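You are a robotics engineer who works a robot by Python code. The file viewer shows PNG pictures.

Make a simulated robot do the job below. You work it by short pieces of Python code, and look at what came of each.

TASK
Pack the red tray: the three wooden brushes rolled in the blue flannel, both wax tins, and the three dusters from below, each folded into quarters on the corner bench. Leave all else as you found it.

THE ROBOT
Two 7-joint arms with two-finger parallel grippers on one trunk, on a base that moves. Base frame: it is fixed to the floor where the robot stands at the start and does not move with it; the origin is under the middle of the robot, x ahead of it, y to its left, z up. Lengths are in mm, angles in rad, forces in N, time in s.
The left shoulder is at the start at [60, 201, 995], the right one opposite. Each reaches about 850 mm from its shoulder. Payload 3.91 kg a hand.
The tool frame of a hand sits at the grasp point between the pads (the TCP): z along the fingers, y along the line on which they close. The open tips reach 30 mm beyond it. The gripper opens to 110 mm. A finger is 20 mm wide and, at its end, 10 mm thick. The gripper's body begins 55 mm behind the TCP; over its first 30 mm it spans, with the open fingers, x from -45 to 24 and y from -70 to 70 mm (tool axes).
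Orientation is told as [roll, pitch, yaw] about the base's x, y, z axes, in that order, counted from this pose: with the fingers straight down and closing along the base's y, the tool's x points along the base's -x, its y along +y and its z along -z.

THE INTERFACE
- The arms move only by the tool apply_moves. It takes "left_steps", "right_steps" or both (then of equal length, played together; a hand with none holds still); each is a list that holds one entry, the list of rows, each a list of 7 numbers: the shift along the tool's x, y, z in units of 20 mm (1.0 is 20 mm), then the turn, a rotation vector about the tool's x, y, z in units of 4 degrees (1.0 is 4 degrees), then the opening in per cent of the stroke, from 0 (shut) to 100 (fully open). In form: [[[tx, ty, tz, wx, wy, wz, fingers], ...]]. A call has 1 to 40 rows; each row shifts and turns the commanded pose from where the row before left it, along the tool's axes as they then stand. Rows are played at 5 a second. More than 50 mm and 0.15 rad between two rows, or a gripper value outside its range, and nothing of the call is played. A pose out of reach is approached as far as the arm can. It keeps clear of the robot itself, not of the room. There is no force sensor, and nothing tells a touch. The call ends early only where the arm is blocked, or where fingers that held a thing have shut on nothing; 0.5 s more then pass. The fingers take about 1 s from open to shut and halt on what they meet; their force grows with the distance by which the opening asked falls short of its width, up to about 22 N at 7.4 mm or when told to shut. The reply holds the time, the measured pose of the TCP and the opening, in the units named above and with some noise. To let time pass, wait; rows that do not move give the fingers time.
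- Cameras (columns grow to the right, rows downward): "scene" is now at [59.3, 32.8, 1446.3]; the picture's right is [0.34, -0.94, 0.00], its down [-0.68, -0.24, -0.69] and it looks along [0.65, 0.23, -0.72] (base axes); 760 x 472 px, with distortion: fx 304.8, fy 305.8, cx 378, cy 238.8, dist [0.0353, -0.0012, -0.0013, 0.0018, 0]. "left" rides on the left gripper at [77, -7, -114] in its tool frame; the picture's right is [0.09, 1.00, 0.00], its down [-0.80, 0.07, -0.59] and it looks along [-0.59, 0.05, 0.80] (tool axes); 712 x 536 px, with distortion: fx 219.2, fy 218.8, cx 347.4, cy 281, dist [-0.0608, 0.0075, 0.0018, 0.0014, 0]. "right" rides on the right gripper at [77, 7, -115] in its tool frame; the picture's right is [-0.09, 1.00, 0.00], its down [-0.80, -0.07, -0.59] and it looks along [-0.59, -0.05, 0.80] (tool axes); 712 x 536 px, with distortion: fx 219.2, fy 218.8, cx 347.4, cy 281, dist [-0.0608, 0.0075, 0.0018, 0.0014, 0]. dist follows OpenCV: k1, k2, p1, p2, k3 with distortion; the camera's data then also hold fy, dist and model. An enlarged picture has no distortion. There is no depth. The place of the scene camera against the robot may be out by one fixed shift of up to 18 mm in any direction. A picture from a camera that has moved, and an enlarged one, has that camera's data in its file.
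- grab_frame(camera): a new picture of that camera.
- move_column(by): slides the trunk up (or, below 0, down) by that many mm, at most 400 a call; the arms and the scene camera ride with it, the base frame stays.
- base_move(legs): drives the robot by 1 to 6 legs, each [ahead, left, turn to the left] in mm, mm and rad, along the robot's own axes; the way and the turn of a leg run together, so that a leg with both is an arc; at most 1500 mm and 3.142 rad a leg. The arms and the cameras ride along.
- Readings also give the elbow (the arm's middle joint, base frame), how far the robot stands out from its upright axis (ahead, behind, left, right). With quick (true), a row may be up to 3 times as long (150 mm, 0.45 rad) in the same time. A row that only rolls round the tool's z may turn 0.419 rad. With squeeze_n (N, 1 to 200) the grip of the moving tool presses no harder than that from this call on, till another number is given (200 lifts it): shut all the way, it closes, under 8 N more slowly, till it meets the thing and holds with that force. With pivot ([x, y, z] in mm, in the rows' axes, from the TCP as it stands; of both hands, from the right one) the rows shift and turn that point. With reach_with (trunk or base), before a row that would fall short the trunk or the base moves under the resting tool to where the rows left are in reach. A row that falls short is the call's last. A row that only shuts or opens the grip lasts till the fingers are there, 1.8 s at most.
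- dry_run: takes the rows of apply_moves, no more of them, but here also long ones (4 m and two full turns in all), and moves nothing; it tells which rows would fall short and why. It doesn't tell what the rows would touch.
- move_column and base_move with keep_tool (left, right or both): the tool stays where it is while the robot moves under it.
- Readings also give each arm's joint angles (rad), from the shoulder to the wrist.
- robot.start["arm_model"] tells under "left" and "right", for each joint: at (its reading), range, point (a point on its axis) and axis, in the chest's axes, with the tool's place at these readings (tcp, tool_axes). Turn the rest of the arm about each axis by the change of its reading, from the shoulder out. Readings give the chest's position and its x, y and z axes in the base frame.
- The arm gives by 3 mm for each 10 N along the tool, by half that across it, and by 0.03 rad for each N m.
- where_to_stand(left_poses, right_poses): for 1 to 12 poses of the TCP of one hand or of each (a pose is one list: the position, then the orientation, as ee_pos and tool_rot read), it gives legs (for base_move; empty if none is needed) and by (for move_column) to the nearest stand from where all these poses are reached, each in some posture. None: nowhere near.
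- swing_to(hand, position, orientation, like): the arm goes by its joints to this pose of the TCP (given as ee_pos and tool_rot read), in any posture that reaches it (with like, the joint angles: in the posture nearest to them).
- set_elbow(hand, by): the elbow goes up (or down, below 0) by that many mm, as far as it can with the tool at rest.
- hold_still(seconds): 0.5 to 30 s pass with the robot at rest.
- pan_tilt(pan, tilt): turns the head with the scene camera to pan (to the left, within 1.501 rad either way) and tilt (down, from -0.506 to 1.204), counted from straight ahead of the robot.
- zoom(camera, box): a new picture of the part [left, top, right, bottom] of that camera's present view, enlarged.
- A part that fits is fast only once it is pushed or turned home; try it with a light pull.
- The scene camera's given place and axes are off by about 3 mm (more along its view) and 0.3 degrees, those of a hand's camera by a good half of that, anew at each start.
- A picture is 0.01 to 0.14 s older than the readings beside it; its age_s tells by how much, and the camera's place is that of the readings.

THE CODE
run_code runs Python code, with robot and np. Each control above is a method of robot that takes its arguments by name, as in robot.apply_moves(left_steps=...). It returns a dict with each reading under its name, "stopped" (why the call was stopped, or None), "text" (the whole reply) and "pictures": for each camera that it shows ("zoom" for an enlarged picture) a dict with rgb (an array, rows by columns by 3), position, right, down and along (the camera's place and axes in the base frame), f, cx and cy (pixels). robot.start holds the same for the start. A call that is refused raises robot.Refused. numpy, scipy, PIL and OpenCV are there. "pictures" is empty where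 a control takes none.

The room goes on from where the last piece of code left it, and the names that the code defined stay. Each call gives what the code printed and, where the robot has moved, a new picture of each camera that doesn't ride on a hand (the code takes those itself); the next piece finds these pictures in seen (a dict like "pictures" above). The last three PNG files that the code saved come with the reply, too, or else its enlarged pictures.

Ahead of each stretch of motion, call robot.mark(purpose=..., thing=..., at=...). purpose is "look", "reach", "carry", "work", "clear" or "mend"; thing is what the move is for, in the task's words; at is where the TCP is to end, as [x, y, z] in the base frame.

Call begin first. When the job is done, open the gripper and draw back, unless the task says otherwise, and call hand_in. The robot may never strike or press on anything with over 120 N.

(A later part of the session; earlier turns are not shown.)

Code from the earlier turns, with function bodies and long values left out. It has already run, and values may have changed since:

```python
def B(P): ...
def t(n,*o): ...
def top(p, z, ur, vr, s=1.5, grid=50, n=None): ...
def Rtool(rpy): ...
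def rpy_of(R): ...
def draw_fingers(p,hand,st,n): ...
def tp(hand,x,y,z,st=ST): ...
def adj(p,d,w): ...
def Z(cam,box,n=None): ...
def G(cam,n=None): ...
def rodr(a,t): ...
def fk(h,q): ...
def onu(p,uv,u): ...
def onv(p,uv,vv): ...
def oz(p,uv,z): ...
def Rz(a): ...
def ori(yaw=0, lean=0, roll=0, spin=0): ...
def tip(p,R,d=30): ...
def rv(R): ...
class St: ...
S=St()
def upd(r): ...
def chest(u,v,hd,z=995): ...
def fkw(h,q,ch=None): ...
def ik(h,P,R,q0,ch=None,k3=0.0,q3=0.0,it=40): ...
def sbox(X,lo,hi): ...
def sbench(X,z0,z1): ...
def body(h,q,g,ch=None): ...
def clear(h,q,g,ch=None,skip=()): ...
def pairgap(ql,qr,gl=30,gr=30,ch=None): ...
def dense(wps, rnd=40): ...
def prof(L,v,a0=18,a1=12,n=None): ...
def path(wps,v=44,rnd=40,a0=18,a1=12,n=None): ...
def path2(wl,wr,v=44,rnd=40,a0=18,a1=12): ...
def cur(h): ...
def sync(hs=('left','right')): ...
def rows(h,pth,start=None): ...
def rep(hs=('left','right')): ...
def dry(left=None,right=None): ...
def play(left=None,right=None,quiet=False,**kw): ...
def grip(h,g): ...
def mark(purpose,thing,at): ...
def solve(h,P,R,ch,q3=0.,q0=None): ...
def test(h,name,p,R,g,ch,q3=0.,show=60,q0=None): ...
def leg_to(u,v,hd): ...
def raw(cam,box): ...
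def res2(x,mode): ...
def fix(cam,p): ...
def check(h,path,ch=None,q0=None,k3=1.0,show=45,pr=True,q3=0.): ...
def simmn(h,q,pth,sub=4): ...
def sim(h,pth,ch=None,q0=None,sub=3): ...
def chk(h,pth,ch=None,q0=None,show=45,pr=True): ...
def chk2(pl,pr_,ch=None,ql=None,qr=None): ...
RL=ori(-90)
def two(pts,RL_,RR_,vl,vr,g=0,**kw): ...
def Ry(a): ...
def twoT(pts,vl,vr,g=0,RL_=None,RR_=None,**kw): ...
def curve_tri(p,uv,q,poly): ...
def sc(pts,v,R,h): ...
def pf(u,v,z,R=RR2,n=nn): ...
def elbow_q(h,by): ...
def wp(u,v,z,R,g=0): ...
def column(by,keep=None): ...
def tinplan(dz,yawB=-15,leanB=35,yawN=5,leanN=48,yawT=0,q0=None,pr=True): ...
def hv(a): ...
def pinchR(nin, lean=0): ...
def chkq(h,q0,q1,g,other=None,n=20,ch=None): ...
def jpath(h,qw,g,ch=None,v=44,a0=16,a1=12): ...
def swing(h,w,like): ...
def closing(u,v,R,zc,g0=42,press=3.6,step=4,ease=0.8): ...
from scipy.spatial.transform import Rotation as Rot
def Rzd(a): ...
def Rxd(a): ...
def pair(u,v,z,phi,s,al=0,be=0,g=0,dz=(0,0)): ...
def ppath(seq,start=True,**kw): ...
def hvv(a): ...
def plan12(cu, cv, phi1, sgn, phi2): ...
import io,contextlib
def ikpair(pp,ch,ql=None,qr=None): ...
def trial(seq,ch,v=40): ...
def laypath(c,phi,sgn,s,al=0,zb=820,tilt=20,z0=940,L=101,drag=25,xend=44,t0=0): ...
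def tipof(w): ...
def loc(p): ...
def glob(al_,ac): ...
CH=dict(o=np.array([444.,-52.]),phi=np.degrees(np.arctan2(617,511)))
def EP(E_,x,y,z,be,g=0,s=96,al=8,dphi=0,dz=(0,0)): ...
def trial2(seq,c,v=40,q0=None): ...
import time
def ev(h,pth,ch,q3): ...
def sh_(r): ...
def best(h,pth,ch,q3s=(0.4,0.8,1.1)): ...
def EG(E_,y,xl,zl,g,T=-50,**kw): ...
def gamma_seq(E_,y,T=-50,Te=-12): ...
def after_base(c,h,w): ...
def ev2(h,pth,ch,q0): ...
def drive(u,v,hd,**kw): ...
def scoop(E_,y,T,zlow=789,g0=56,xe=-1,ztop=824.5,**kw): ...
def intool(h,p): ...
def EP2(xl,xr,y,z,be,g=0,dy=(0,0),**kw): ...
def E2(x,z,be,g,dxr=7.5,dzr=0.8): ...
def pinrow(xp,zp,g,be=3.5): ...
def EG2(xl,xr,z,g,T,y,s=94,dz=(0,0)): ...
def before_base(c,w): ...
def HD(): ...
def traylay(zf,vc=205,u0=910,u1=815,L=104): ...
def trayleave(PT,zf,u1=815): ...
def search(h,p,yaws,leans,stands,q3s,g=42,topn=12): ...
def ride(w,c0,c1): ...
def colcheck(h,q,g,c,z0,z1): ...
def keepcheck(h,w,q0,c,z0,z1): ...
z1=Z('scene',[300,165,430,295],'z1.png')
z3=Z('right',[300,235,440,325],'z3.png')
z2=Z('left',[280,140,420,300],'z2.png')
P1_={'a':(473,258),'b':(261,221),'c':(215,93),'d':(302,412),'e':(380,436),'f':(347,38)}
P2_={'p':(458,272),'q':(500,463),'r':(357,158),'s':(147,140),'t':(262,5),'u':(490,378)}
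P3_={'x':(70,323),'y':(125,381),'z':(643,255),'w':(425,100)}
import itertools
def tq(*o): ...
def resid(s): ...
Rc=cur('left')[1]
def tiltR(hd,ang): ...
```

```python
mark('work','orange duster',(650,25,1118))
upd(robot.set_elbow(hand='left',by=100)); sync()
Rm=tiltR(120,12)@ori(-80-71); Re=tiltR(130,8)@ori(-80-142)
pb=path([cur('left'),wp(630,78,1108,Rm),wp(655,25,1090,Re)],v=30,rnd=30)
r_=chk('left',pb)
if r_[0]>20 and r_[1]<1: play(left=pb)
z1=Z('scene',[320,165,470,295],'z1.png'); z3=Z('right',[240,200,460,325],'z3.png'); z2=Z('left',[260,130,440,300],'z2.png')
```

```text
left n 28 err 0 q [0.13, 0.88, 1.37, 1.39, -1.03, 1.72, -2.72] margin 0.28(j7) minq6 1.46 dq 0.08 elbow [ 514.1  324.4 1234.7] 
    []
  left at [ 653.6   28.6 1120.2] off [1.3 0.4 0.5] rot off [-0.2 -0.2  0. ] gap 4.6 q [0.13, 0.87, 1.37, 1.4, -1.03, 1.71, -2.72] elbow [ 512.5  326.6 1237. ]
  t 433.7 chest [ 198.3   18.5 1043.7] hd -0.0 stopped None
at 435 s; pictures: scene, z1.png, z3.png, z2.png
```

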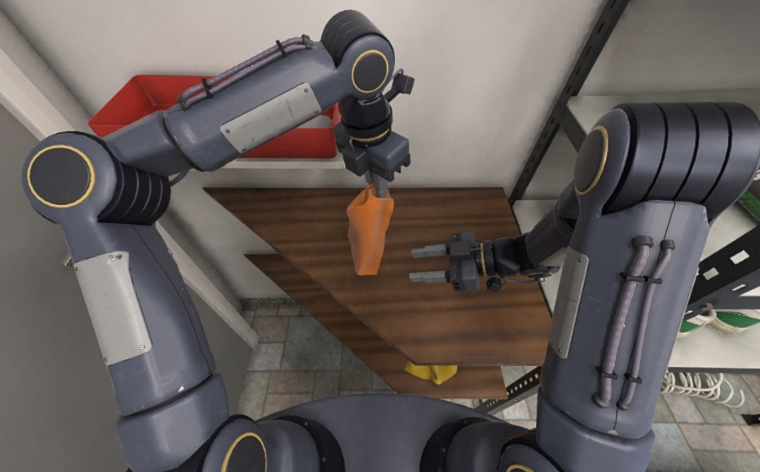

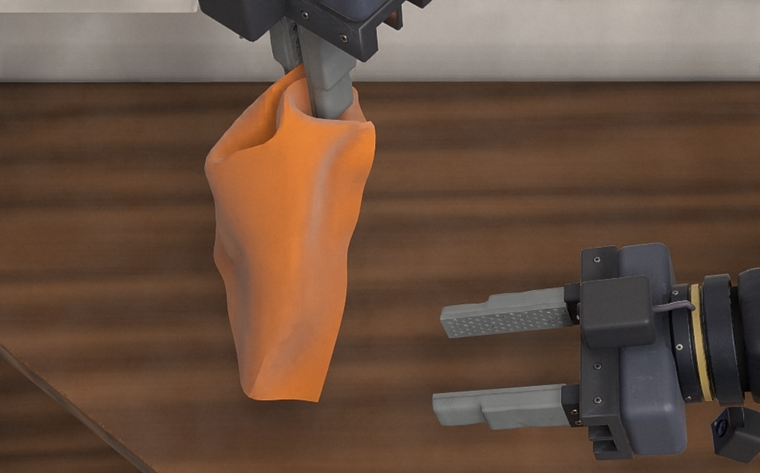

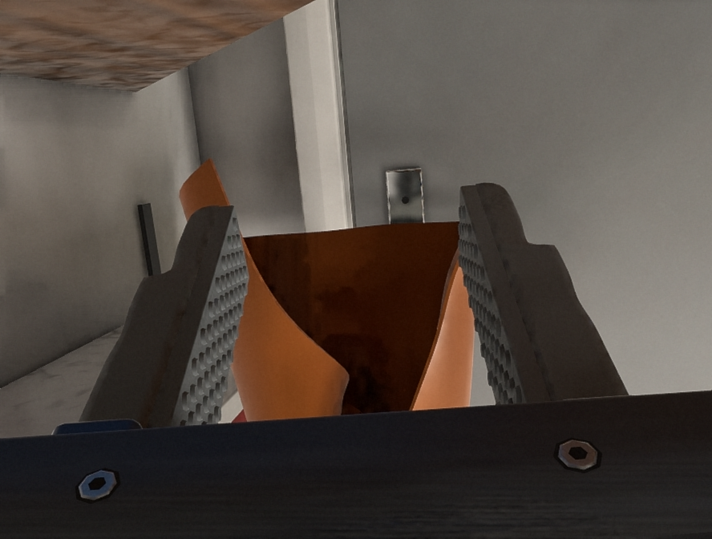

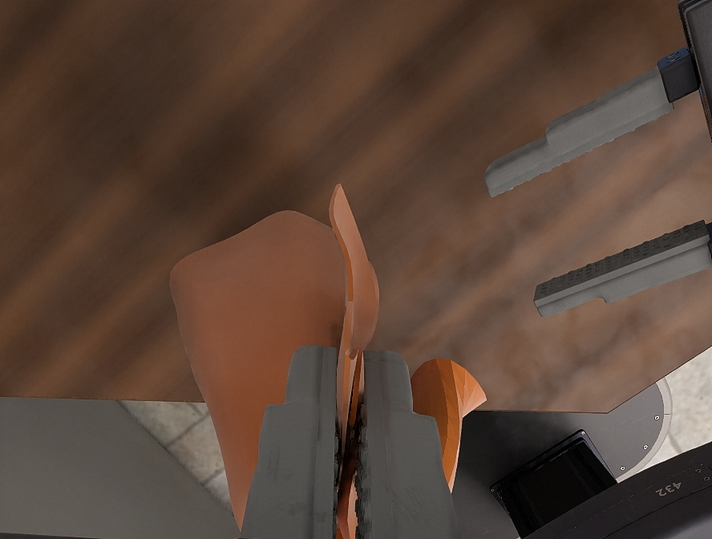

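```python
for uv in [(462,250),(468,232),(474,218),(480,210)]: print(uv,tq((z1,(319,402)),(z3,uv)))
# side edge seen in both views
for uv1 in [(330,350),(340,310),(347,270)]:
    best_=min(((resid(tq((z1,uv1),(z3,uv))),uv) for uv in [(460-48*f,255+155*f) for f in np.linspace(0,1,30)]))
    print(uv1,best_,tq((z1,uv1),(z3,best_[1])))
for z in (945,955,965): print(z,oz(z1,(319,402),z),oz(z1,(280,400),z),oz(z1,(247,398),z))
print(np.round(S.q['right'],2), tipof(cur('right')))
```

```text
(462, 250) [582.4  25.9 938.2] [4.7 4.7]
(468, 232) [582.3  26.2 933.7] [2.3 2.3]
(474, 218) [581.9  26.3 930.3] [0.2 0.2]
(480, 210) [581.2  26.4 928.6] [1.3 1.3]
(330, 350) (0.3, (np.float64(438.48275862068965), np.float64(324.48275862068965))) [594.8  20.4 964.2] [0.3 0.3]
(340, 310) (0.1, (np.float64(415.3103448275862), np.float64(399.31034482758616))) [603.8  15.4 988.9] [0.1 0.1]
(347, 270) (8.9, (np.float64(412.0), np.float64(410.0))) [612.3  14.7 998.8] [8.9 8.9]
945 [573.   26.3 945. ] [574.2  47.7 945. ] [575.3  65.8 945. ]
955 [567.2  26.3 955. ] [568.3  47.3 955. ] [569.4  65.  955. ]
965 [561.3  26.3 965. ] [562.4  46.9 965. ] [563.5  64.3 965. ]
[-0.3  0.7 -0.7  2.1  1.4  1.3 -2.8] [611.  -44.9 924. ]
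at 435 s; pictures: none, as the robot has not moved
```

```python
for sp in (0,15,-15):
    Rg=ori(84,73,0,sp)
    tp_=np.array([586.5,46,940.5]); pre=tp_-50*Rg[:,2]
    pa=path([cur('right'),wp(*pre,Rg,40),wp(*tp_,Rg,36)],v=24,rnd=12,a1=6)
    print(sp,'up-side',np.round(-Rg[:,0],2),len(pa)); chk('right',pa); print(pairgap(np.array(S.q['left']),S.qs[-1]))
```

```text
0 up-side [0.  0.3 1. ] 7
right n 7 err 0 q [-0.44, 0.77, -0.55, 2.16, 1.61, 1.27, -2.82] margin 0.18(j7) minq6 1.27 dq 0.06 elbow [ 469.  -173.6 1306.6] 
    []
(89, 'fing', 'body')
15 up-side [-0.2  0.3  0.9] 8
right n 8 err 17 q [0.39, 0.73, 0.44, 2.16, 1.27, 0.67, -2.98] margin 0.02(j7) minq6 0.67 dq 0.30 elbow [ 466.3 -350.8 1249.9] 
    [('upper/rack', -34, 7), ('fore/rack', -28, 7)]
(75, 'fing', 'body')
-15 up-side [0.3 0.2 0.9] 8
right n 8 err 0 q [-0.45, 0.77, -0.56, 2.16, 1.61, 1.28, -2.56] margin 0.28(j7) minq6 1.28 dq 0.06 elbow [ 469.  -170.9 1306.6] 
    []
(100, 'fing', 'body')
at 435 s; pictures: none, as the robot has not moved
```

```python
Rg=ori(84,73,0,-18)
tp_=np.array([586.5,46,940.5]); pre=tp_-50*Rg[:,2]
pa=path([cur('right'),wp(*pre,Rg,38),wp(*tp_,Rg,34)],v=24,rnd=12,a1=6)
chk('right',pa)
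mark('reach','orange duster',pa[-1][0])
play(right=pa)
z1=Z('scene',[335,235,425,305],'z1.png'); z3=Z('right',[280,195,420,300],'z3.png')
```

```text
right n 9 err 0 q [-0.45, 0.77, -0.57, 2.16, 1.61, 1.28, -2.51] margin 0.28(j7) minq6 1.28 dq 0.06 elbow [ 469.  -170.4 1306.6] 
    []
  right at [583.4  17.5 949.5] off [-0.1  0.   0.2] rot off [-0.3  0.2  0.1] gap 35.0 q [-0.45, 0.76, -0.56, 2.16, 1.6, 1.27, -2.5] elbow [ 465.7 -171.1 1308. ]
  t 436.8 chest [ 198.2   18.8 1043.5] hd -0.0 stopped None
at 437 s; pictures: scene, z1.png, z3.png
```

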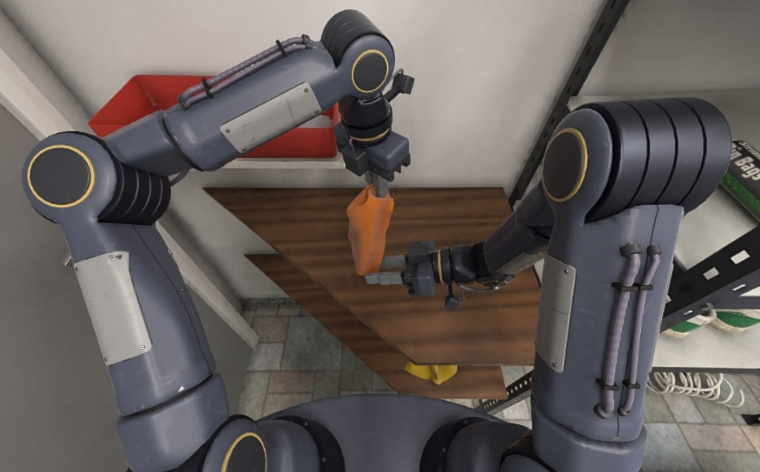

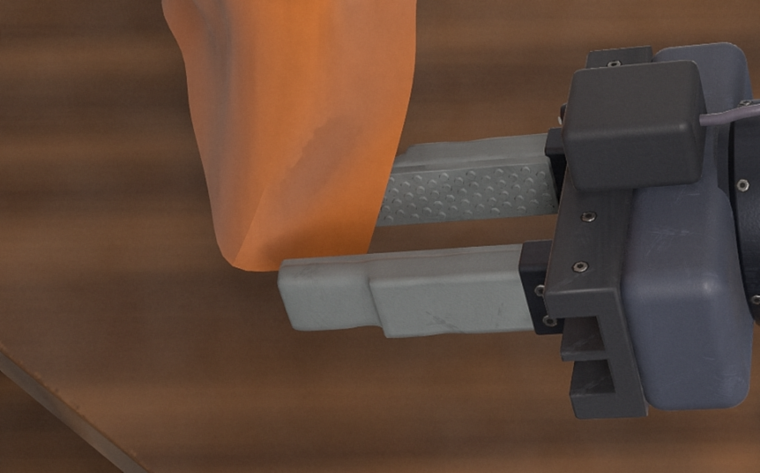

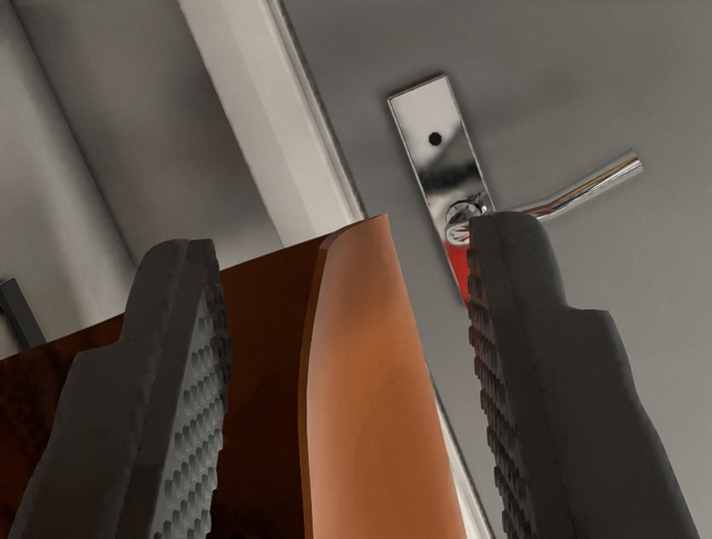

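```python
pc_=onv(z3,(327,238),26.3); print(pc_,intool('right',pc_))
pe_=onv(z3,(302,400),22); print(pe_,intool('right',pe_))
w=cur('right')
play(right=[(w[0],w[1],14),(w[0],w[1],0),(w[0],w[1],0)])
z3=Z('right',[280,195,420,300],'z3.png'); z1=Z('scene',[335,235,425,305],'z1.png')
```

```text
[579.8  26.3 931. ] [15.8 -0.5 13.5]
[590.1  22.  949.1] [-3.1 -5.6  5. ]
  right at [583.4  17.6 949.1] off [-0.1  0.1 -0.2] rot off [-0.2  0.3  0. ] gap 1.9 q [-0.45, 0.76, -0.56, 2.16, 1.6, 1.27, -2.5] elbow [ 465.7 -171.1 1308. ]
  t 438.2 chest [ 198.2   18.7 1043.5] hd -0.0 stopped None
at 439 s; pictures: scene, z3.png, z1.png
```

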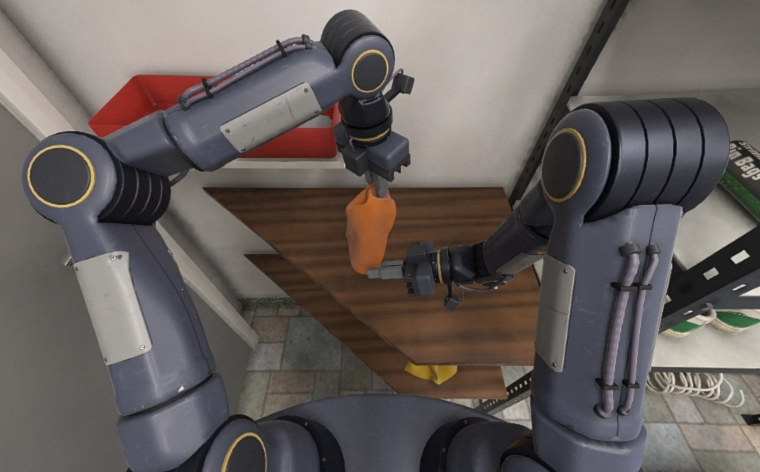

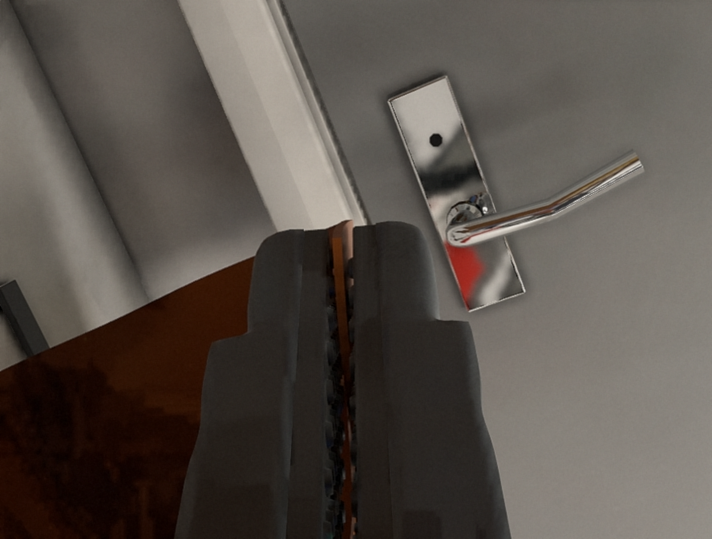

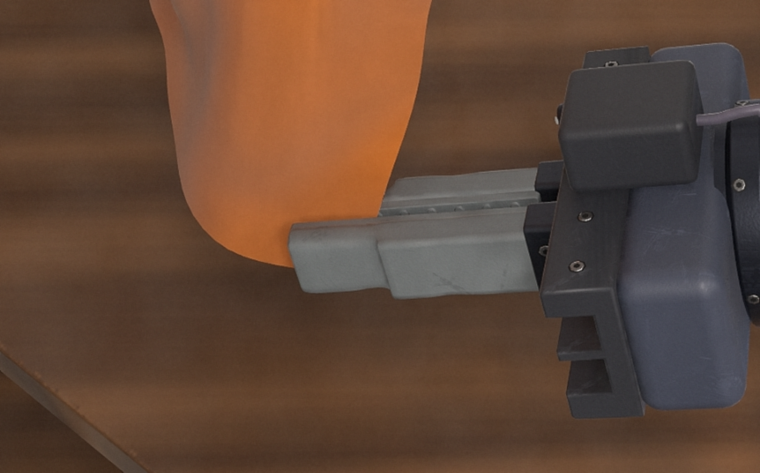

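```python
wl1=[cur('left'),wp(648,55,1075,tiltR(125,10)@ori(-198)),wp(640,80,1055,tiltR(120,12)@ori(-175))]
wr1=[cur('right'),wp(592,-25,990,ori(86,56,0,-8)),wp(600,-65,1080,ori(88,36))]
a,b=path2(wl1,wr1,v=36,rnd=30,a1=20)
Lpre=wp(600,75,965,ori(-86,70),40)
opn_l=[(a[-1][0],a[-1][1],30)]; opn_r=[b[-1]]
wl2=[opn_l[0],wp(628,130,1060,tiltR(110,25)@ori(-140),40),wp(610,125,1010,tiltR(100,50)@ori(-102),40),Lpre]
wr2=[b[-1],wp(600,-70,1165,ori(90,22))]
a2,b2=path2(wl2,wr2,v=50,rnd=40)
print(len(a),len(a2)); chk2(a+opn_l+a2,b+opn_r+b2)
print([round(float(np.linalg.norm(tipof(x)-tipof(y)))) for x,y in zip(a,b)])
```

```text
9 16
left n 26 err 0 q [1.14, 1.11, 1.34, 2.06, -0.31, 0.65, -1.34] margin 0.30(j6) minq6 0.65 dq 0.10 elbow [ 383.1  529.3 1089.5] 
    [('upper/door', 23, 25), ('fore/door', 29, 25)]
right n 26 err 0 q [-1.17, 0.28, -0.99, 1.47, 0.26, 1.52, -1.39] margin 0.49(j6) minq6 1.12 dq 0.15 elbow [ 293.4 -215.8 1378.1] 
    []
   pair (96, 'body', 'body', 6)
[157, 141, 131, 127, 124, 123, 130, 143, 152]
at 439 s; pictures: none, as the robot has not moved
```

```python
wl1=[cur('left'),wp(648,40,1075,tiltR(125,10)@ori(-198)),wp(640,55,1055,tiltR(120,12)@ori(-175))]
wr1=[cur('right'),wp(592,-35,990,ori(86,56,0,-8)),wp(600,-92,1080,ori(88,36))]
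a,b=path2(wl1,wr1,v=36,rnd=30,a1=20)
Lpre=wp(600,20,975,ori(-86,68),40)
opn_l=[(a[-1][0],a[-1][1],30)]; opn_r=[b[-1]]
wl2=[opn_l[0],wp(628,85,1060,tiltR(110,25)@ori(-140),40),wp(610,70,1015,tiltR(100,50)@ori(-102),40),Lpre]
wr2=[b[-1],wp(600,-135,1165,ori(90,18))]
a2,b2=path2(wl2,wr2,v=50,rnd=40)
r_=chk2(a+opn_l+a2,b+opn_r+b2); print(r_)
print([round(float(np.linalg.norm(tipof(x)-tipof(y)))) for x,y in zip(a,b)])
if r_[0]>25 and r_[1]<1:
    mark('work','orange duster',b2[-1][0])
    play(left=a+opn_l+a2,right=b+opn_r+b2)
    z1=Z('scene',[380,130,560,320],'z1.png'); z2=Z('left',[200,150,500,330],'z2.png'); z3=Z('right',[230,100,470,320],'z3.png')
```

```text
left n 25 err 0 q [0.96, 1.08, 1.3, 2.08, -0.39, 0.5, -1.17] margin 0.30(j6) minq6 0.50 dq 0.10 elbow [ 428.   502.8 1110.8] 
    []
right n 25 err 0 q [-1.11, 0.22, -1.03, 1.45, 0.15, 1.58, -1.47] margin 0.43(j6) minq6 1.15 dq 0.15 elbow [ 289.5 -235.7 1376. ] 
    []
   pair (96, 'body', 'body', 6)
(np.float64(49.178812457385106), np.float64(0.03970817781108886))
[157, 141, 131, 125, 122, 122, 129, 144, 154]
Traceback (most recent call last):
  File "code223", line 13, in <module>
    play(left=a+opn_l+a2,right=b+opn_r+b2)
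    ~~~~^^^^^^^^^^^^^^^^^^^^^^^^^^^^^^^^^^
Refused: row 13 steps farther than a row can; nothing moved
at 439 s; pictures: scene
```

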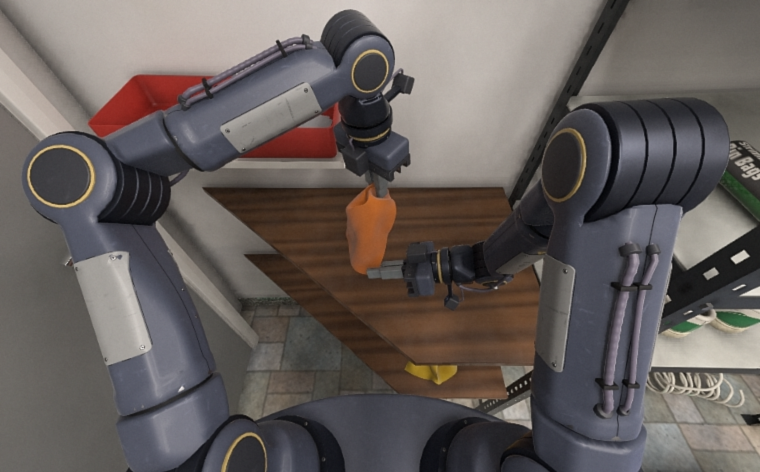

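```python
print(cur('left')[0],cur('right')[0],S.P)
if np.linalg.norm(cur('left')[0]-S.P['left'])<5 and np.linalg.norm(cur('right')[0]-S.P['right'])<5:
    a2,b2=path2(wl2,wr2,v=44,rnd=40)
    r_=chk2(a+opn_l+a2,b+opn_r+b2)
    mark('work','orange duster',b2[-1][0])
    play(left=a+opn_l+a2,right=b+opn_r+b2)
    z1=Z('scene',[380,130,560,320],'z1.png'); z2=Z('left',[200,150,500,330],'z2.png'); z3=Z('right',[230,100,470,320],'z3.png')
```

```text
[ 652.3   28.2 1119.7] [583.5  17.5 949.3] {'left': array([ 653.4,   28.8, 1120.1]), 'right': array([583.4,  17.6, 949.1])}
left n 27 err 0 q [0.96, 1.08, 1.3, 2.08, -0.39, 0.5, -1.17] margin 0.30(j6) minq6 0.50 dq 0.10 elbow [ 428.   502.8 1110.8] 
    []
right n 27 err 0 q [-1.11, 0.22, -1.03, 1.45, 0.15, 1.58, -1.47] margin 0.43(j6) minq6 1.15 dq 0.15 elbow [ 289.5 -235.7 1376. ] 
    []
   pair (96, 'body', 'body', 6)
  left at [599.1  48.4 986.7] off [1.  0.6 0.5] rot off [-0.1  0.1  0.1] gap 38.8 q [0.96, 1.07, 1.3, 2.08, -0.37, 0.5, -1.17] elbow [ 427.   502.8 1113. ]
  right at [ 601.3 -143.2 1193.8] off [1.3 1.1 0.3] rot off [-0.2  0.2  0.5] gap 1.9 q [-1.1, 0.22, -1.01, 1.44, 0.15, 1.59, -1.48] elbow [ 289.6 -234.5 1376. ]
  t 445.0 chest [ 197.7   19.2 1043.7] hd -0.0 stopped None
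at 446 s; pictures: scene, z1.png, z2.png, z3.png
```

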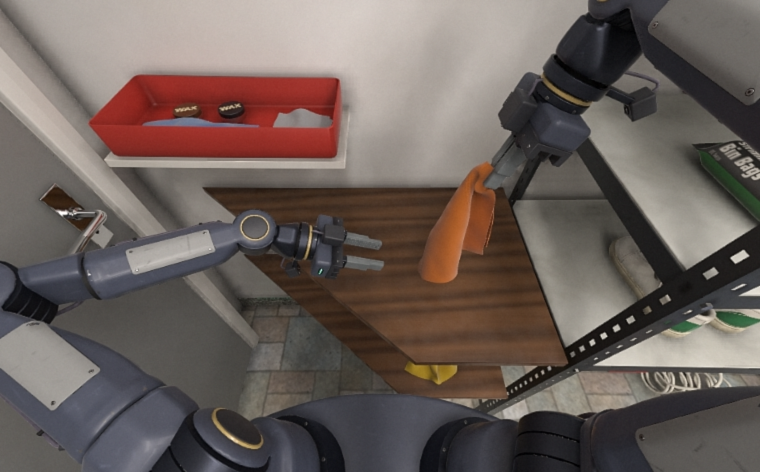

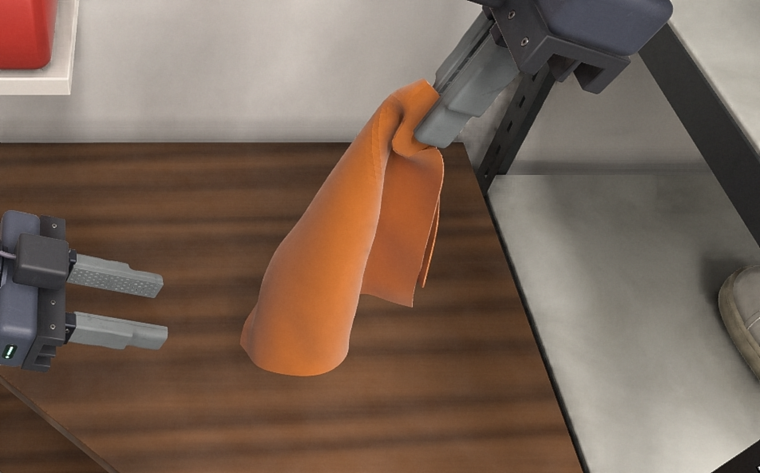

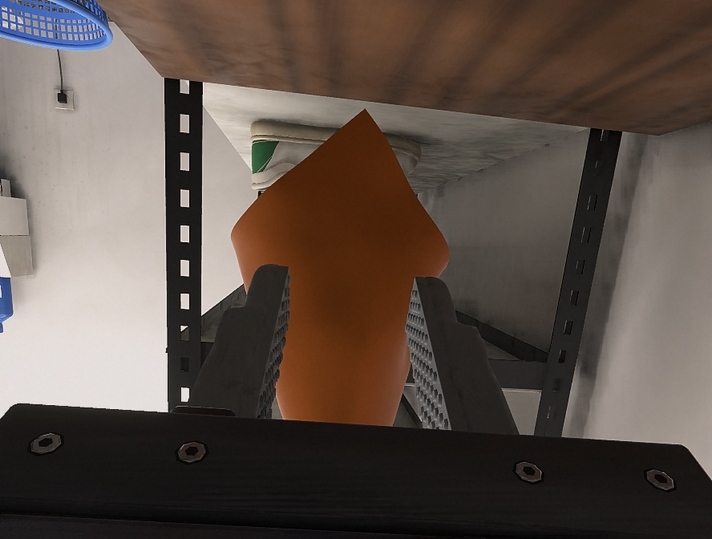

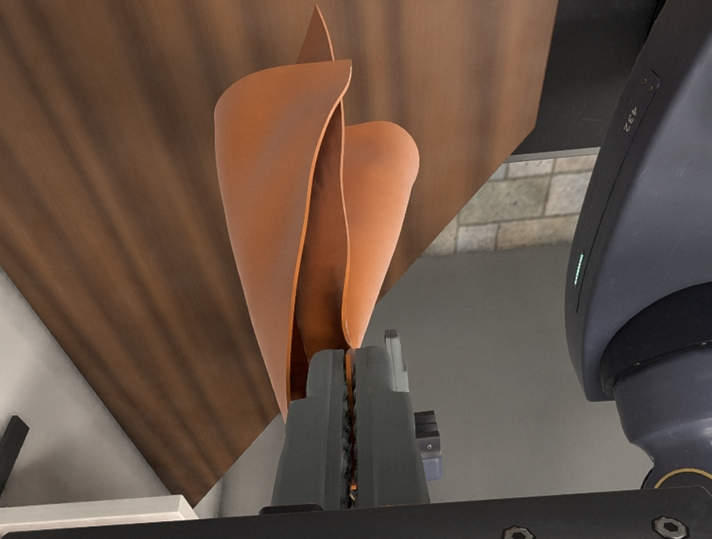

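```python
z1=Z('scene',[410,200,520,295],'z1.png'); z3=Z('right',[285,90,395,200],'z3.png'); z2=Z('left',[280,180,410,290],'z2.png')
```

```text
at 449 s; pictures: z1.png, z3.png, z2.png
```

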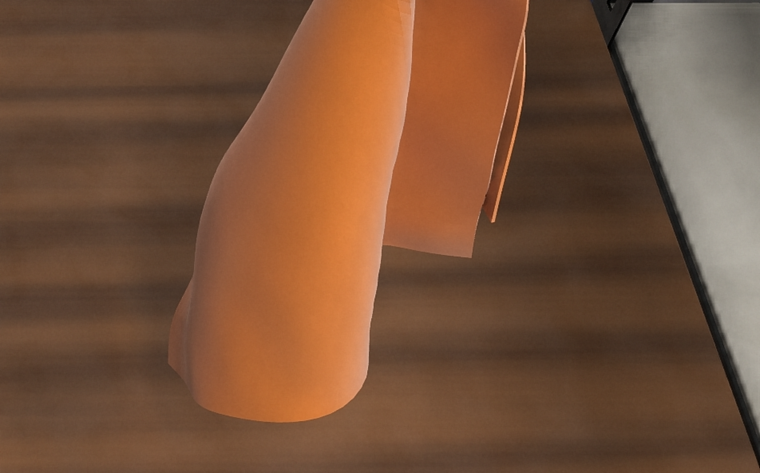

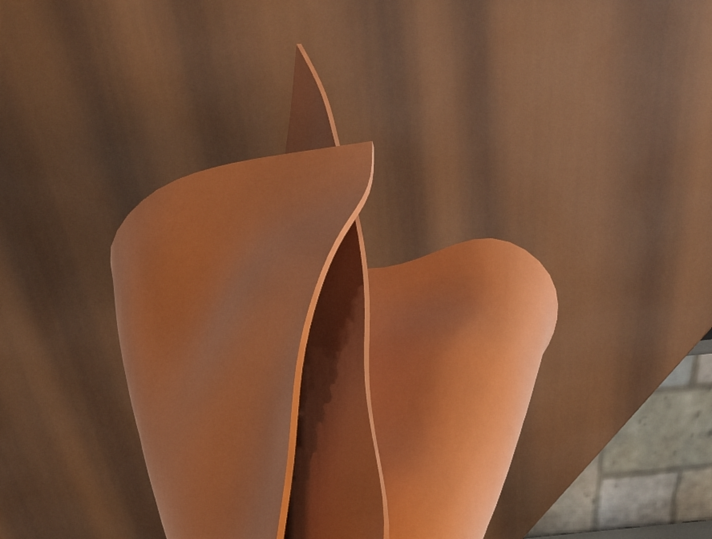

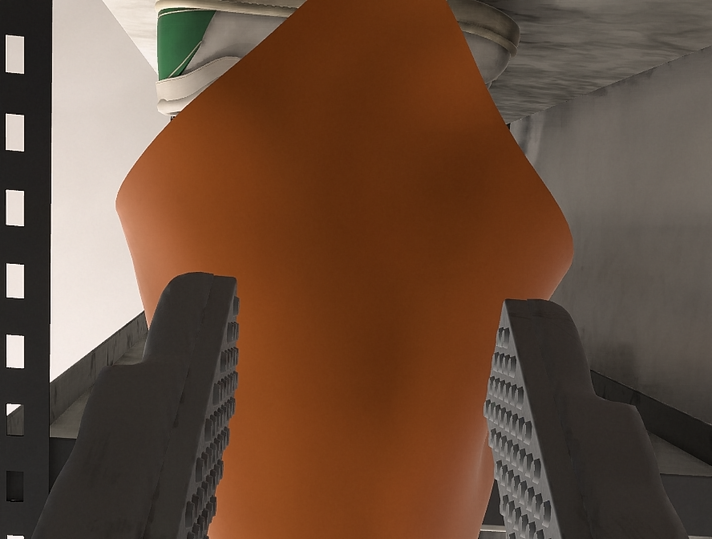

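```python
for n1,u1_ in (('s(471,257)',(471,257)),('s(494,222)',(494,222))):
    for n3,u3_ in (('r(299,44)',(299,44)),('r(373,142)',(373,142))):
        print(n1,n3,tq((z1,u1_),(z3,u3_)))
print('lobe near',tq((z1,(285,422)),(z3,(557,305)),(z2,(116,200))))
print('lobe far',tq((z3,(111,255)),(z2,(574,250))))
z4=Z('left',[300,160,420,250],'z2.png')
for z in (930,940,950): print(z,oz(z1,(385,245),z),oz(z3,(286,150),z),oz(z3,(250,158),z+25),oz(z3,(170,180),z+25))
```

```text
s(471,257) r(299,44) [ 613.6 -182.7  971.4] [0. 0.]
s(471,257) r(373,142) [ 596.3 -170.7  998. ] [1.5 1.5]
s(494,222) r(299,44) [ 613.3 -186.6  994. ] [1.6 1.6]
s(494,222) r(373,142) [ 597.3 -175.2 1017.5] [0. 0.]
lobe near [ 546.1 -106.2  955. ] [4.2 4.4 1.9]
lobe far [ 677.3 -137.5  959.3] [1.6 1.6]
930 [ 648.8 -163.5  930. ] [ 623.7 -149.9  930. ] [ 631.8 -156.3  955. ] [ 654.8 -153.2  955. ]
940 [ 641.7 -160.   940. ] [ 622.9 -152.8  940. ] [ 630.6 -159.2  965. ] [ 653.  -156.3  965. ]
950 [ 634.6 -156.5  950. ] [ 622.1 -155.8  950. ] [ 629.5 -162.2  975. ] [ 651.1 -159.3  975. ]
at 449 s; pictures: z2.png
```

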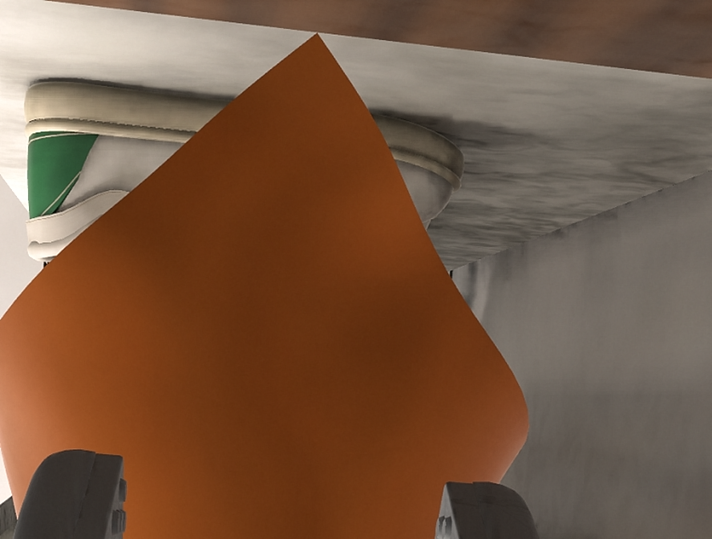

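```python
wR0=cur('right'); tR0=tipof(wR0)
pa=path([wR0,wp(*tR0,Rzd(-78)@wR0[1]),wp(*tR0,Rzd(-157)@wR0[1])],v=36)
print(len(pa)); chk('right',pa); qR1=S.qs[-1]
RgL=ori(-85,73); tL=np.array([571,-115,980.])
pb=path([cur('left'),wp(*(tL-50*RgL[:,2]),RgL,30),wp(*tL,RgL,28)],v=26); chk('left',pb); qL1=S.qs[-1]
print(pairgap(qL1,qR1))
def PC(x,z,be,g=0,y0=30,s=190,aL=10,aR=55,E_=CH,beR=None,dx=(0,0),dz=(0,0)):
    e_=hvv(E_['phi']); d_=hvv(E_['phi']-90); A=Rzd(E_['phi']-90)
    pl_=E_['o']+(y0+s)*e_+(x+dx[0])*d_; pr_=E_['o']+y0*e_+(x+dx[1])*d_
    return wp(*pl_,z+dz[0],A@Ry(be)@Rxd(-aL)@RL,g),wp(*pr_,z+dz[1],A@Ry(be if beR is None else beR)@Rxd(aR)@RL,g)
fold1=[PC(5,1045,0),PC(40,1005,5),PC(225,900,15),PC(162,912,0),PC(70,835,-15,dz=(0,8))]
for c in [(198,19,0,1043),(150,20,-18,1043),(120,40,-25,1043),(100,20,-15,1043)]:
    ch=chest(*c)
    # spread at the present stand, then ride to stand c
    sp=(before_base(c,fold1[0][0]),before_base(c,fold1[0][1]))
    a,b=path2([pb[-1],wp(*((tL+tipof(sp[0]))/2),ori(-105,40)),sp[0]],[pa[-1],sp[1]],v=40)
    print('==',c,np.round(tipof(sp[0])),np.round(tipof(sp[1]))); chk2(a,b,None,qL1,qR1)
    chk('left',a,None,qL1,pr=False); q1=S.qs[-1]; chk('right',b,None,qR1,pr=False); q2=S.qs[-1]
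    a,b=ppath(fold1,start=False,v=36); chk2(a,b,ch,q1,q2)
```

```text
26
right n 26 err 0 q [-1.44, 0.41, -1.14, 1.48, -0.27, 1.57, 1.48] margin 0.44(j6) minq6 1.35 dq 0.16 elbow [ 274.7 -163.5 1380.8] 
    []
left n 7 err 0 q [0.5, 1.1, 1.08, 2.13, -0.37, 0.01, -1.05] margin 0.47(j4) minq6 0.01 dq 0.09 elbow [ 522.   406.4 1138.1] 
    []
(137, 'body', 'fing')
== (198, 19, 0, 1043) [ 588.  114. 1046.] [ 467.  -32. 1046.]
left n 15 err 0 q [0.43, 0.56, 1.17, 1.68, -0.59, 1.5, -1.38] margin 0.51(j6) minq6 0.08 dq 0.16 elbow [ 418.5  388.4 1288. ] 
    []
right n 15 err 8 q [-0.83, -0.51, -0.21, 2.63, -0.26, 0.29, 2.98] margin 0.02(j4) minq6 0.29 dq 0.24 elbow [ 143.9 -398.8 1278.8] 
    []
   pair (95, 'body', 'fing', 4)
left n 15 err 0 q [0.43, 0.92, 0.87, 1.93, -1.14, 0.8, -1.19] margin 0.25(j6) minq6 0.80 dq 0.29 elbow [ 500.5  395.8 1197.4] 
    [('cam/shelf', -27, 4), ('cam/trayR', -16, 4), ('cam/trayF', -16, 4), ('fore/trayF', 1, 9), ('fore/trayR', 1, 9), ('wrist/shelf', 9, 10), ('fing/bench', 11, 14), ('fore/shelf', 15, 10), ('wrist/trayF', 16, 10), ('wrist/trayR', 16, 10), ('body/shelf', 44, 5)]
right n 15 err 86 q [-2.17, -1.01, -2.55, 2.63, -0.28, -0.89, 1.49] margin 0.02(j3) minq6 0.04 dq 0.42 elbow [ 418.7 -466.7 1131.4] 
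    [('fore/rack', -57, 7), ('upper/rack', -36, 14), ('wrist/rack', -2, 7), ('fing/bench', 0, 14), ('body/bench', 1, 14), ('wrist/bench', 37, 14)]
   pair (168, 'fing', 'fing', 13)
== (150, 20, -18, 1043) [ 585.  244. 1046.] [ 515.   67. 1046.]
left n 14 err 0 q [1.01, 0.4, 1.38, 1.74, -0.54, 1.48, -1.46] margin 0.52(j6) minq6 0.09 dq 0.17 elbow [ 327.3  430.8 1298.2] 
    []
right n 14 err 0 q [-1.57, 0.08, -1.06, 2.38, 1.23, 0.39, 1.33] margin 0.27(j4) minq6 0.39 dq 0.32 elbow [ 256.4 -273.8 1369.5] 
    []
   pair (94, 'body', 'fing', 5)
left n 15 err 0 q [0.9, 0.81, 1.01, 1.99, -1.16, 0.81, -1.22] margin 0.27(j6) minq6 0.81 dq 0.26 elbow [ 493.1  393.1 1195.9] 
    [('cam/shelf', -27, 4), ('cam/trayR', -16, 4), ('cam/trayF', -16, 4), ('fore/trayF', -2, 8), ('fore/trayR', -2, 8), ('wrist/shelf', 9, 10), ('fing/bench', 11, 14), ('fore/shelf', 14, 8), ('wrist/trayF', 16, 10), ('wrist/trayR', 16, 10), ('body/shelf', 44, 5)]
right n 15 err 0 q [-0.83, 1.07, -0.72, 2.41, 2.39, 1.21, -0.11] margin 0.25(j4) minq6 0.52 dq 0.23 elbow [ 378.8 -110.3 1272. ] 
    [('fore/rack', -6, 7), ('wrist/rack', -2, 7), ('fing/bench', 13, 14), ('body/bench', 32, 14)]
   pair (174, 'body', 'fing', 12)
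== (120, 40, -25, 1043) [ 591.  284. 1046.] [ 543.  100. 1046.]
left n 14 err 0 q [1.14, 0.39, 1.4, 1.7, -0.55, 1.49, -1.47] margin 0.52(j6) minq6 0.10 dq 0.19 elbow [ 311.   436.3 1297.6] 
    []
right n 14 err 0 q [-1.2, 0.28, -0.75, 2.22, 1.29, 0.6, 1.21] margin 0.44(j4) minq6 0.60 dq 0.23 elbow [ 290.1 -214.3 1378.8] 
    []
   pair (98, 'body', 'fing', 4)
left n 15 err 0 q [1.02, 0.8, 1.04, 1.95, -1.14, 0.82, -1.24] margin 0.24(j6) minq6 0.82 dq 0.27 elbow [ 489.2  392.3 1193.6] 
    [('cam/shelf', -27, 4), ('cam/trayR', -16, 4), ('cam/trayF', -16, 4), ('fore/trayF', 1, 8), ('fore/trayR', 1, 8), ('wrist/shelf', 9, 10), ('fing/bench', 11, 14), ('fore/shelf', 14, 8), ('wrist/trayF', 16, 10), ('wrist/trayR', 16, 10), ('body/shelf', 44, 5)]
right n 15 err 0 q [-0.73, 1.0, -0.56, 2.22, 2.25, 1.0, -0.08] margin 0.43(j4) minq6 0.67 dq 0.26 elbow [ 329.1 -152.6 1279.3] 
    [('fore/rack', -6, 7), ('wrist/rack', -2, 7), ('fing/bench', 13, 14), ('body/bench', 32, 14)]
   pair (174, 'body', 'fing', 12)
== (100, 20, -15, 1043) [ 645.  236. 1046.] [ 566.   64. 1046.]
left n 14 err 0 q [0.72, 0.56, 1.18, 1.52, -0.65, 1.57, -1.48] margin 0.44(j6) minq6 0.10 dq 0.18 elbow [ 391.1  427.9 1273.6] 
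    [('body/trayF', 35, 13)]
right n 14 err 0 q [-1.22, 0.19, -0.82, 2.27, 1.3, 0.47, 1.25] margin 0.39(j4) minq6 0.47 dq 0.26 elbow [ 279.1 -239.7 1376.4] 
    []
   pair (94, 'body', 'fing', 5)
left n 15 err 0 q [0.76, 0.91, 0.96, 1.76, -1.09, 0.89, -1.36] margin 0.09(j6) minq6 0.89 dq 0.39 elbow [ 458.5  383.4 1175.8] 
    [('cam/shelf', -27, 4), ('cam/trayR', -16, 4), ('cam/trayF', -16, 4), ('wrist/shelf', 9, 10), ('fing/bench', 11, 14), ('fore/trayF', 12, 9), ('fore/trayR', 12, 9), ('fore/shelf', 15, 10), ('wrist/trayF', 16, 10), ('wrist/trayR', 16, 10), ('body/shelf', 44, 5)]
right n 15 err 0 q [-0.7, 1.0, -0.64, 2.28, 2.35, 1.05, -0.09] margin 0.37(j4) minq6 0.55 dq 0.25 elbow [ 341.7 -142.4 1278.9] 
    [('fore/rack', -6, 7), ('wrist/rack', -2, 7), ('fing/bench', 13, 14), ('body/bench', 32, 14)]
   pair (174, 'body', 'fing', 12)
at 449 s; pictures: none, as the robot has not moved
```

```python
def mkfold(o,phi,aR,aL=0,s=190):
    E_=dict(o=np.array(o,float),phi=phi)   # o: right hand's line at the free edge
    P_=lambda x,z,be,g=0,**k: PC(x,z,be,g,y0=0,s=s,aL=aL,aR=aR,E_=E_,**k)
    return [P_(-40,1045,0),P_(-5,1005,0),P_(170,900,5),P_(112,912,0),P_(20,835,-15,dz=(0,8))],P_
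def score(seq,c,qL,qR):
    ch=chest(*c)
    sp=(before_base(c,seq[0][0]),before_base(c,seq[0][1]))
    a,b=path2([pb[-1],wp(*((tL+tipof(sp[0]))/2),ori(-100,40)),sp[0]],[pa[-1],sp[1]],v=60)
    L0_=ev2('left',a,None,qL); R0_=ev2('right',b,None,qR)
    a,b=ppath(seq,start=False,v=60)
    L_=ev2('left',a,ch,L0_['qs'][-1]); R_=ev2('right',b,ch,R0_['qs'][-1])
    return min(L0_['cl'],R0_['cl']),L_,R_
out=[]; t0=time.time()
for phi,os_ in ((0,[(441,-85)]),(20,[(460,-90),(470,-130)]),(40,[(480,-110),(490,-150)]),(60,[(490,-130),(500,-160)]),(80,[(510,-150),(520,-175)])):
    for o in os_:
        for aR in (42,55):
            seq,_=mkfold(o,phi,aR)
            for c in [(198,19,0,1043),(130,20,-18,1043),(60,20,-25,1043)]:
                c0,L_,R_=score(seq,c,qL1,qR1)
                if L_['err']<2 and R_['err']<2 and min(L_['cl'],R_['cl'])>12 and min(L_['mg'],R_['mg'])>0.1:
                    print(phi,o,aR,c,c0,'|',sh_(L_),'|',sh_(R_))
print(time.time()-t0)
```

```text
20 (460, -90) 42 (60, 20, -25, 1043) -7 | cl=76 err=0 mg=0.34 q6=1.00 dq=0.42 | cl=36 err=0 mg=0.42 q6=0.13 dq=0.43
20 (460, -90) 55 (60, 20, -25, 1043) -9 | cl=76 err=0 mg=0.34 q6=1.00 dq=0.42 | cl=37 err=0 mg=0.24 q6=0.17 dq=0.36
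17.51449990272522
at 449 s; pictures: none, as the robot has not moved
```

```python
def score2(seq,c,qL,qR,verbose=True):
    ch=chest(*c)
    sp=PC(0,1060,0,y0=0,aL=5,aR=45,E_=dict(o=np.array([570.,-150.]),phi=75))
    a,b=path2([pb[-1],wp(590,-30,1020,ori(-95,40)),sp[0]],[pa[-1],sp[1]],v=60)
    L0_=ev2('left',a,None,qL); R0_=ev2('right',b,None,qR)
    now_=(S.c[0],S.c[1],HD(),S.c[2])
    st=(ride(sp[0],now_,c),ride(sp[1],now_,c))
    a,b=ppath([st]+seq,start=False,v=60)
    if verbose: return chk2(a,b,ch,L0_['qs'][-1],R0_['qs'][-1])
    return ev2('left',a,ch,L0_['qs'][-1]),ev2('right',b,ch,R0_['qs'][-1])
for phi,o,aR,c in [(80,(510,-150),38,(150,20,-10,1043)),(60,(490,-130),42,(130,20,-18,1043)),(0,(441,-85),50,(30,0,-30,1043)),(10,(450,-85),55,(40,20,-28,1043))]:
    print('==',phi,o,aR,c); score2(mkfold(o,phi,aR)[0],c,qL1,qR1)
```

```text
== 80 (510, -150) 38 (150, 20, -10, 1043)
left n 13 err 0 q [-0.01, 0.69, 0.45, 2.16, -1.36, 0.71, -0.04] margin 0.49(j4) minq6 0.71 dq 0.30 elbow [ 470.1  256.1 1288.6] 
    [('fing/bench', 13, 12), ('cam/shelf', 14, 7), ('cam/trayF', 32, 7), ('cam/trayR', 32, 7)]
right n 13 err 118 q [-1.96, -1.45, -1.66, 2.18, -1.52, 1.04, 2.43] margin 0.02(j1) minq6 0.94 dq 0.45 elbow [ 246.2 -512.6  976.2] 
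    [('fore/rack', -100, 7), ('wrist/rack', -58, 7), ('body/rack', -1, 7), ('fing/bench', 15, 12)]
   pair (140, 'wrist', 'cam', 2)
== 60 (490, -130) 42 (130, 20, -18, 1043)
left n 14 err 0 q [0.31, 0.66, 0.54, 2.07, -1.28, 0.66, -0.6] margin 0.54(j6) minq6 0.66 dq 0.33 elbow [ 482.   274.7 1272.8] 
    [('fing/bench', 13, 13), ('cam/shelf', 32, 6)]
right n 14 err 0 q [-0.66, 0.83, -0.73, 2.27, 1.9, 0.81, 0.02] margin 0.38(j4) minq6 0.80 dq 0.34 elbow [ 329.4 -189.7 1311.1] 
    [('fore/rack', -24, 8), ('wrist/rack', -20, 8), ('body/rack', 12, 0), ('fing/bench', 14, 13)]
   pair (152, 'wrist', 'cam', 4)
== 0 (441, -85) 50 (30, 0, -30, 1043)
left n 17 err 0 q [0.62, 1.0, 0.89, 1.44, -1.02, 1.03, -2.12] margin 0.37(j6) minq6 1.03 dq 0.27 elbow [ 490.6  217.4 1157.8] 
    [('fing/bench', 13, 16)]
right n 17 err 0 q [-1.3, 1.11, -0.42, 2.12, 0.76, -0.57, 2.77] margin 0.02(j7) minq6 0.06 dq 0.44 elbow [ 160.5  -50.9 1283.9] 
    [('fing/bench', 16, 16)]
   pair (97, 'upper', 'body', 6)
== 10 (450, -85) 55 (40, 20, -28, 1043)
left n 16 err 0 q [0.59, 0.98, 0.84, 1.48, -1.03, 0.98, -1.94] margin 0.36(j6) minq6 0.98 dq 0.38 elbow [ 490.5  246.3 1168.2] 
    [('fing/bench', 13, 15)]
right n 16 err 0 q [-0.65, 1.02, 0.04, 2.25, 0.43, -0.99, 2.44] margin 0.27(j7) minq6 0.09 dq 0.43 elbow [ 247.8 -202.7 1269. ] 
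    [('fing/bench', 13, 15)]
   pair (140, 'upper', 'body', 6)
at 449 s; pictures: none, as the robot has not moved
```

```python
mark('work','orange duster',pa[-1][0])
play(right=pa)
z1=Z('scene',[410,190,530,300],'z1.png'); z2=Z('left',[240,190,460,330],'z2.png'); z3=Z('right',[270,80,420,230],'z3.png')
```

```text
right at [ 597.2 -126.  1193.3] off [ 0.8  0.5 -0.2] rot off [-0.3  0.1  0.6] gap 1.9 q [-1.47, 0.44, -1.2, 1.48, -0.25, 1.56, 1.44] elbow [ 270.7 -154.  1380. ]
  t 454.8 chest [ 197.5   19.3 1043. ] hd -0.0 stopped None
at 456 s; pictures: scene, z1.png, z2.png, z3.png
```

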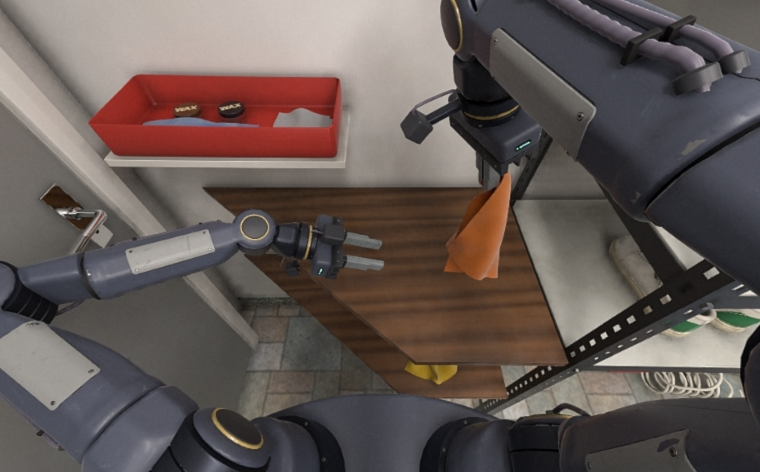

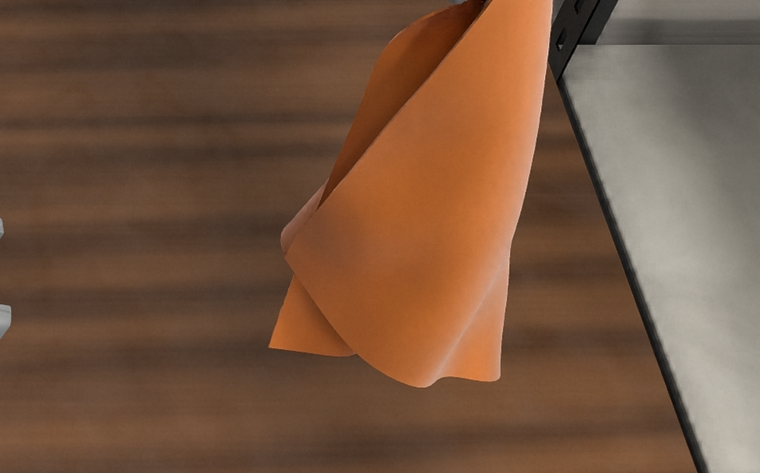

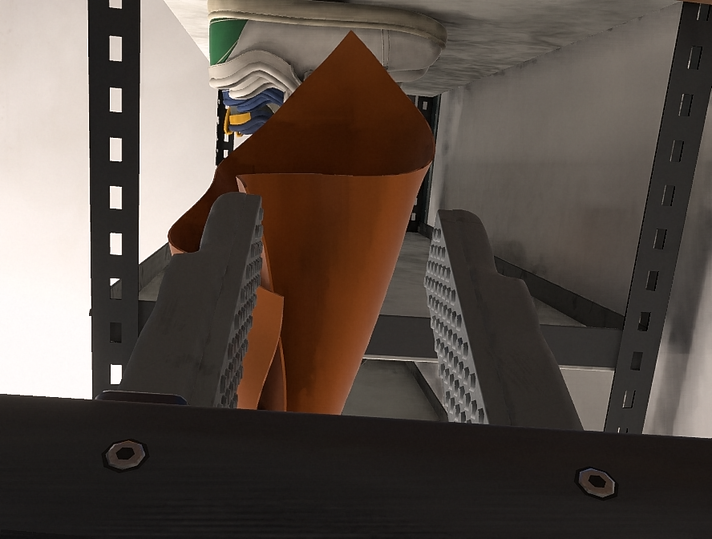

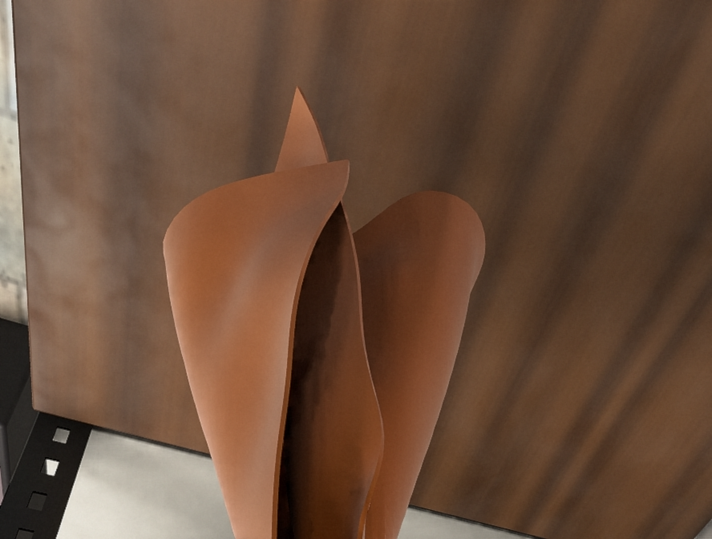

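```python
t('C',(z1,(268,348)),(z3,(297,86)),(z2,(237,177)))
t('A',(z1,(285,257)),(z3,(349,160)),(z2,(284,296)))
t('D',(z2,(351,30)),(z1,(498,380)))
# bottom edge from C
for uv in [(310,353),(345,356)]:
    b_=min(((resid(tq((z1,uv),(z3,(297-21*f,86+84*f)))),f) for f in np.linspace(0,1.6,33))); print(uv,b_,tq((z1,uv),(z3,(297-21*b_[1],86+84*b_[1]))))
b_=min(((resid(tq((z1,(290,285)),(z3,(297+31*f,86+76*f)))),f) for f in np.linspace(0,1.3,33))); print('side',b_,tq((z1,(290,285)),(z3,(297+31*b_[1],86+76*b_[1]))))
print(onv(z2,(250,175),-130),onv(z2,(300,174),-128),onv(z2,(380,176),-110))
```

```text
C [569.  -99.2 967.9] [1.  0.9 1.1]
A [ 588.  -100.3 1013.8] [0.8 0.9 1.4]
D [ 614.2 -238.3  881.3] [8.6 8.6]
(310, 353) (0.3, np.float64(0.7000000000000001)) [ 568.5 -117.7  966. ] [0.3 0.3]
(345, 356) (0.1, np.float64(1.25)) [ 567.7 -133.3  964.9] [0.1 0.1]
side (0.1, np.float64(0.771875)) [ 578.7 -102.4 1004.9] [0.1 0.1]
[ 572.1 -130.   967.2] [ 593.8 -128.   964.9] [ 626.5 -110.   962.7]
at 456 s; pictures: none, as the robot has not moved
```

```python
for sp in (12,-12):
    R_=ori(-88,77,0,sp); print(sp,np.round(-R_[:,0],2))
RgL=max((ori(-88,77,0,sp) for sp in (12,-12)),key=lambda R_:-R_[0,0])
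tL=np.array([571.5,-118,976.5])
pb=path([cur('left'),wp(*(tL-55*RgL[:,2]),RgL,26),wp(*tL,RgL,24)],v=26,rnd=12,a1=6); r_=chk('left',pb); dry(left=pb)
mark('reach','orange duster',pb[-1][0])
play(left=pb)
z1=Z('scene',[420,230,510,300],'z1.png'); z2=Z('left',[280,195,420,300],'z2.png')
```

```text
12 [ 0.2 -0.2  0.9]
-12 [-0.2 -0.2  0.9]
left n 8 err 0 q [0.55, 1.23, 1.12, 2.09, -0.3, 0.08, -1.02] margin 0.51(j4) minq6 0.08 dq 0.08 elbow [ 528.3  414.7 1090.9] 
    [('upper/handle', 40, 3)]
dry: every row is in reach
  left at [571.6 -88.6 983.7] off [1.1 0.2 0.5] rot off [-0.1  0.1 -0.1] gap 25.8 q [0.55, 1.23, 1.13, 2.09, -0.31, 0.08, -1.02] elbow [ 528.1  415.3 1091. ]
  t 458.3 chest [ 197.7   19.  1043. ] hd -0.0 stopped None
at 459 s; pictures: scene, z1.png, z2.png
```

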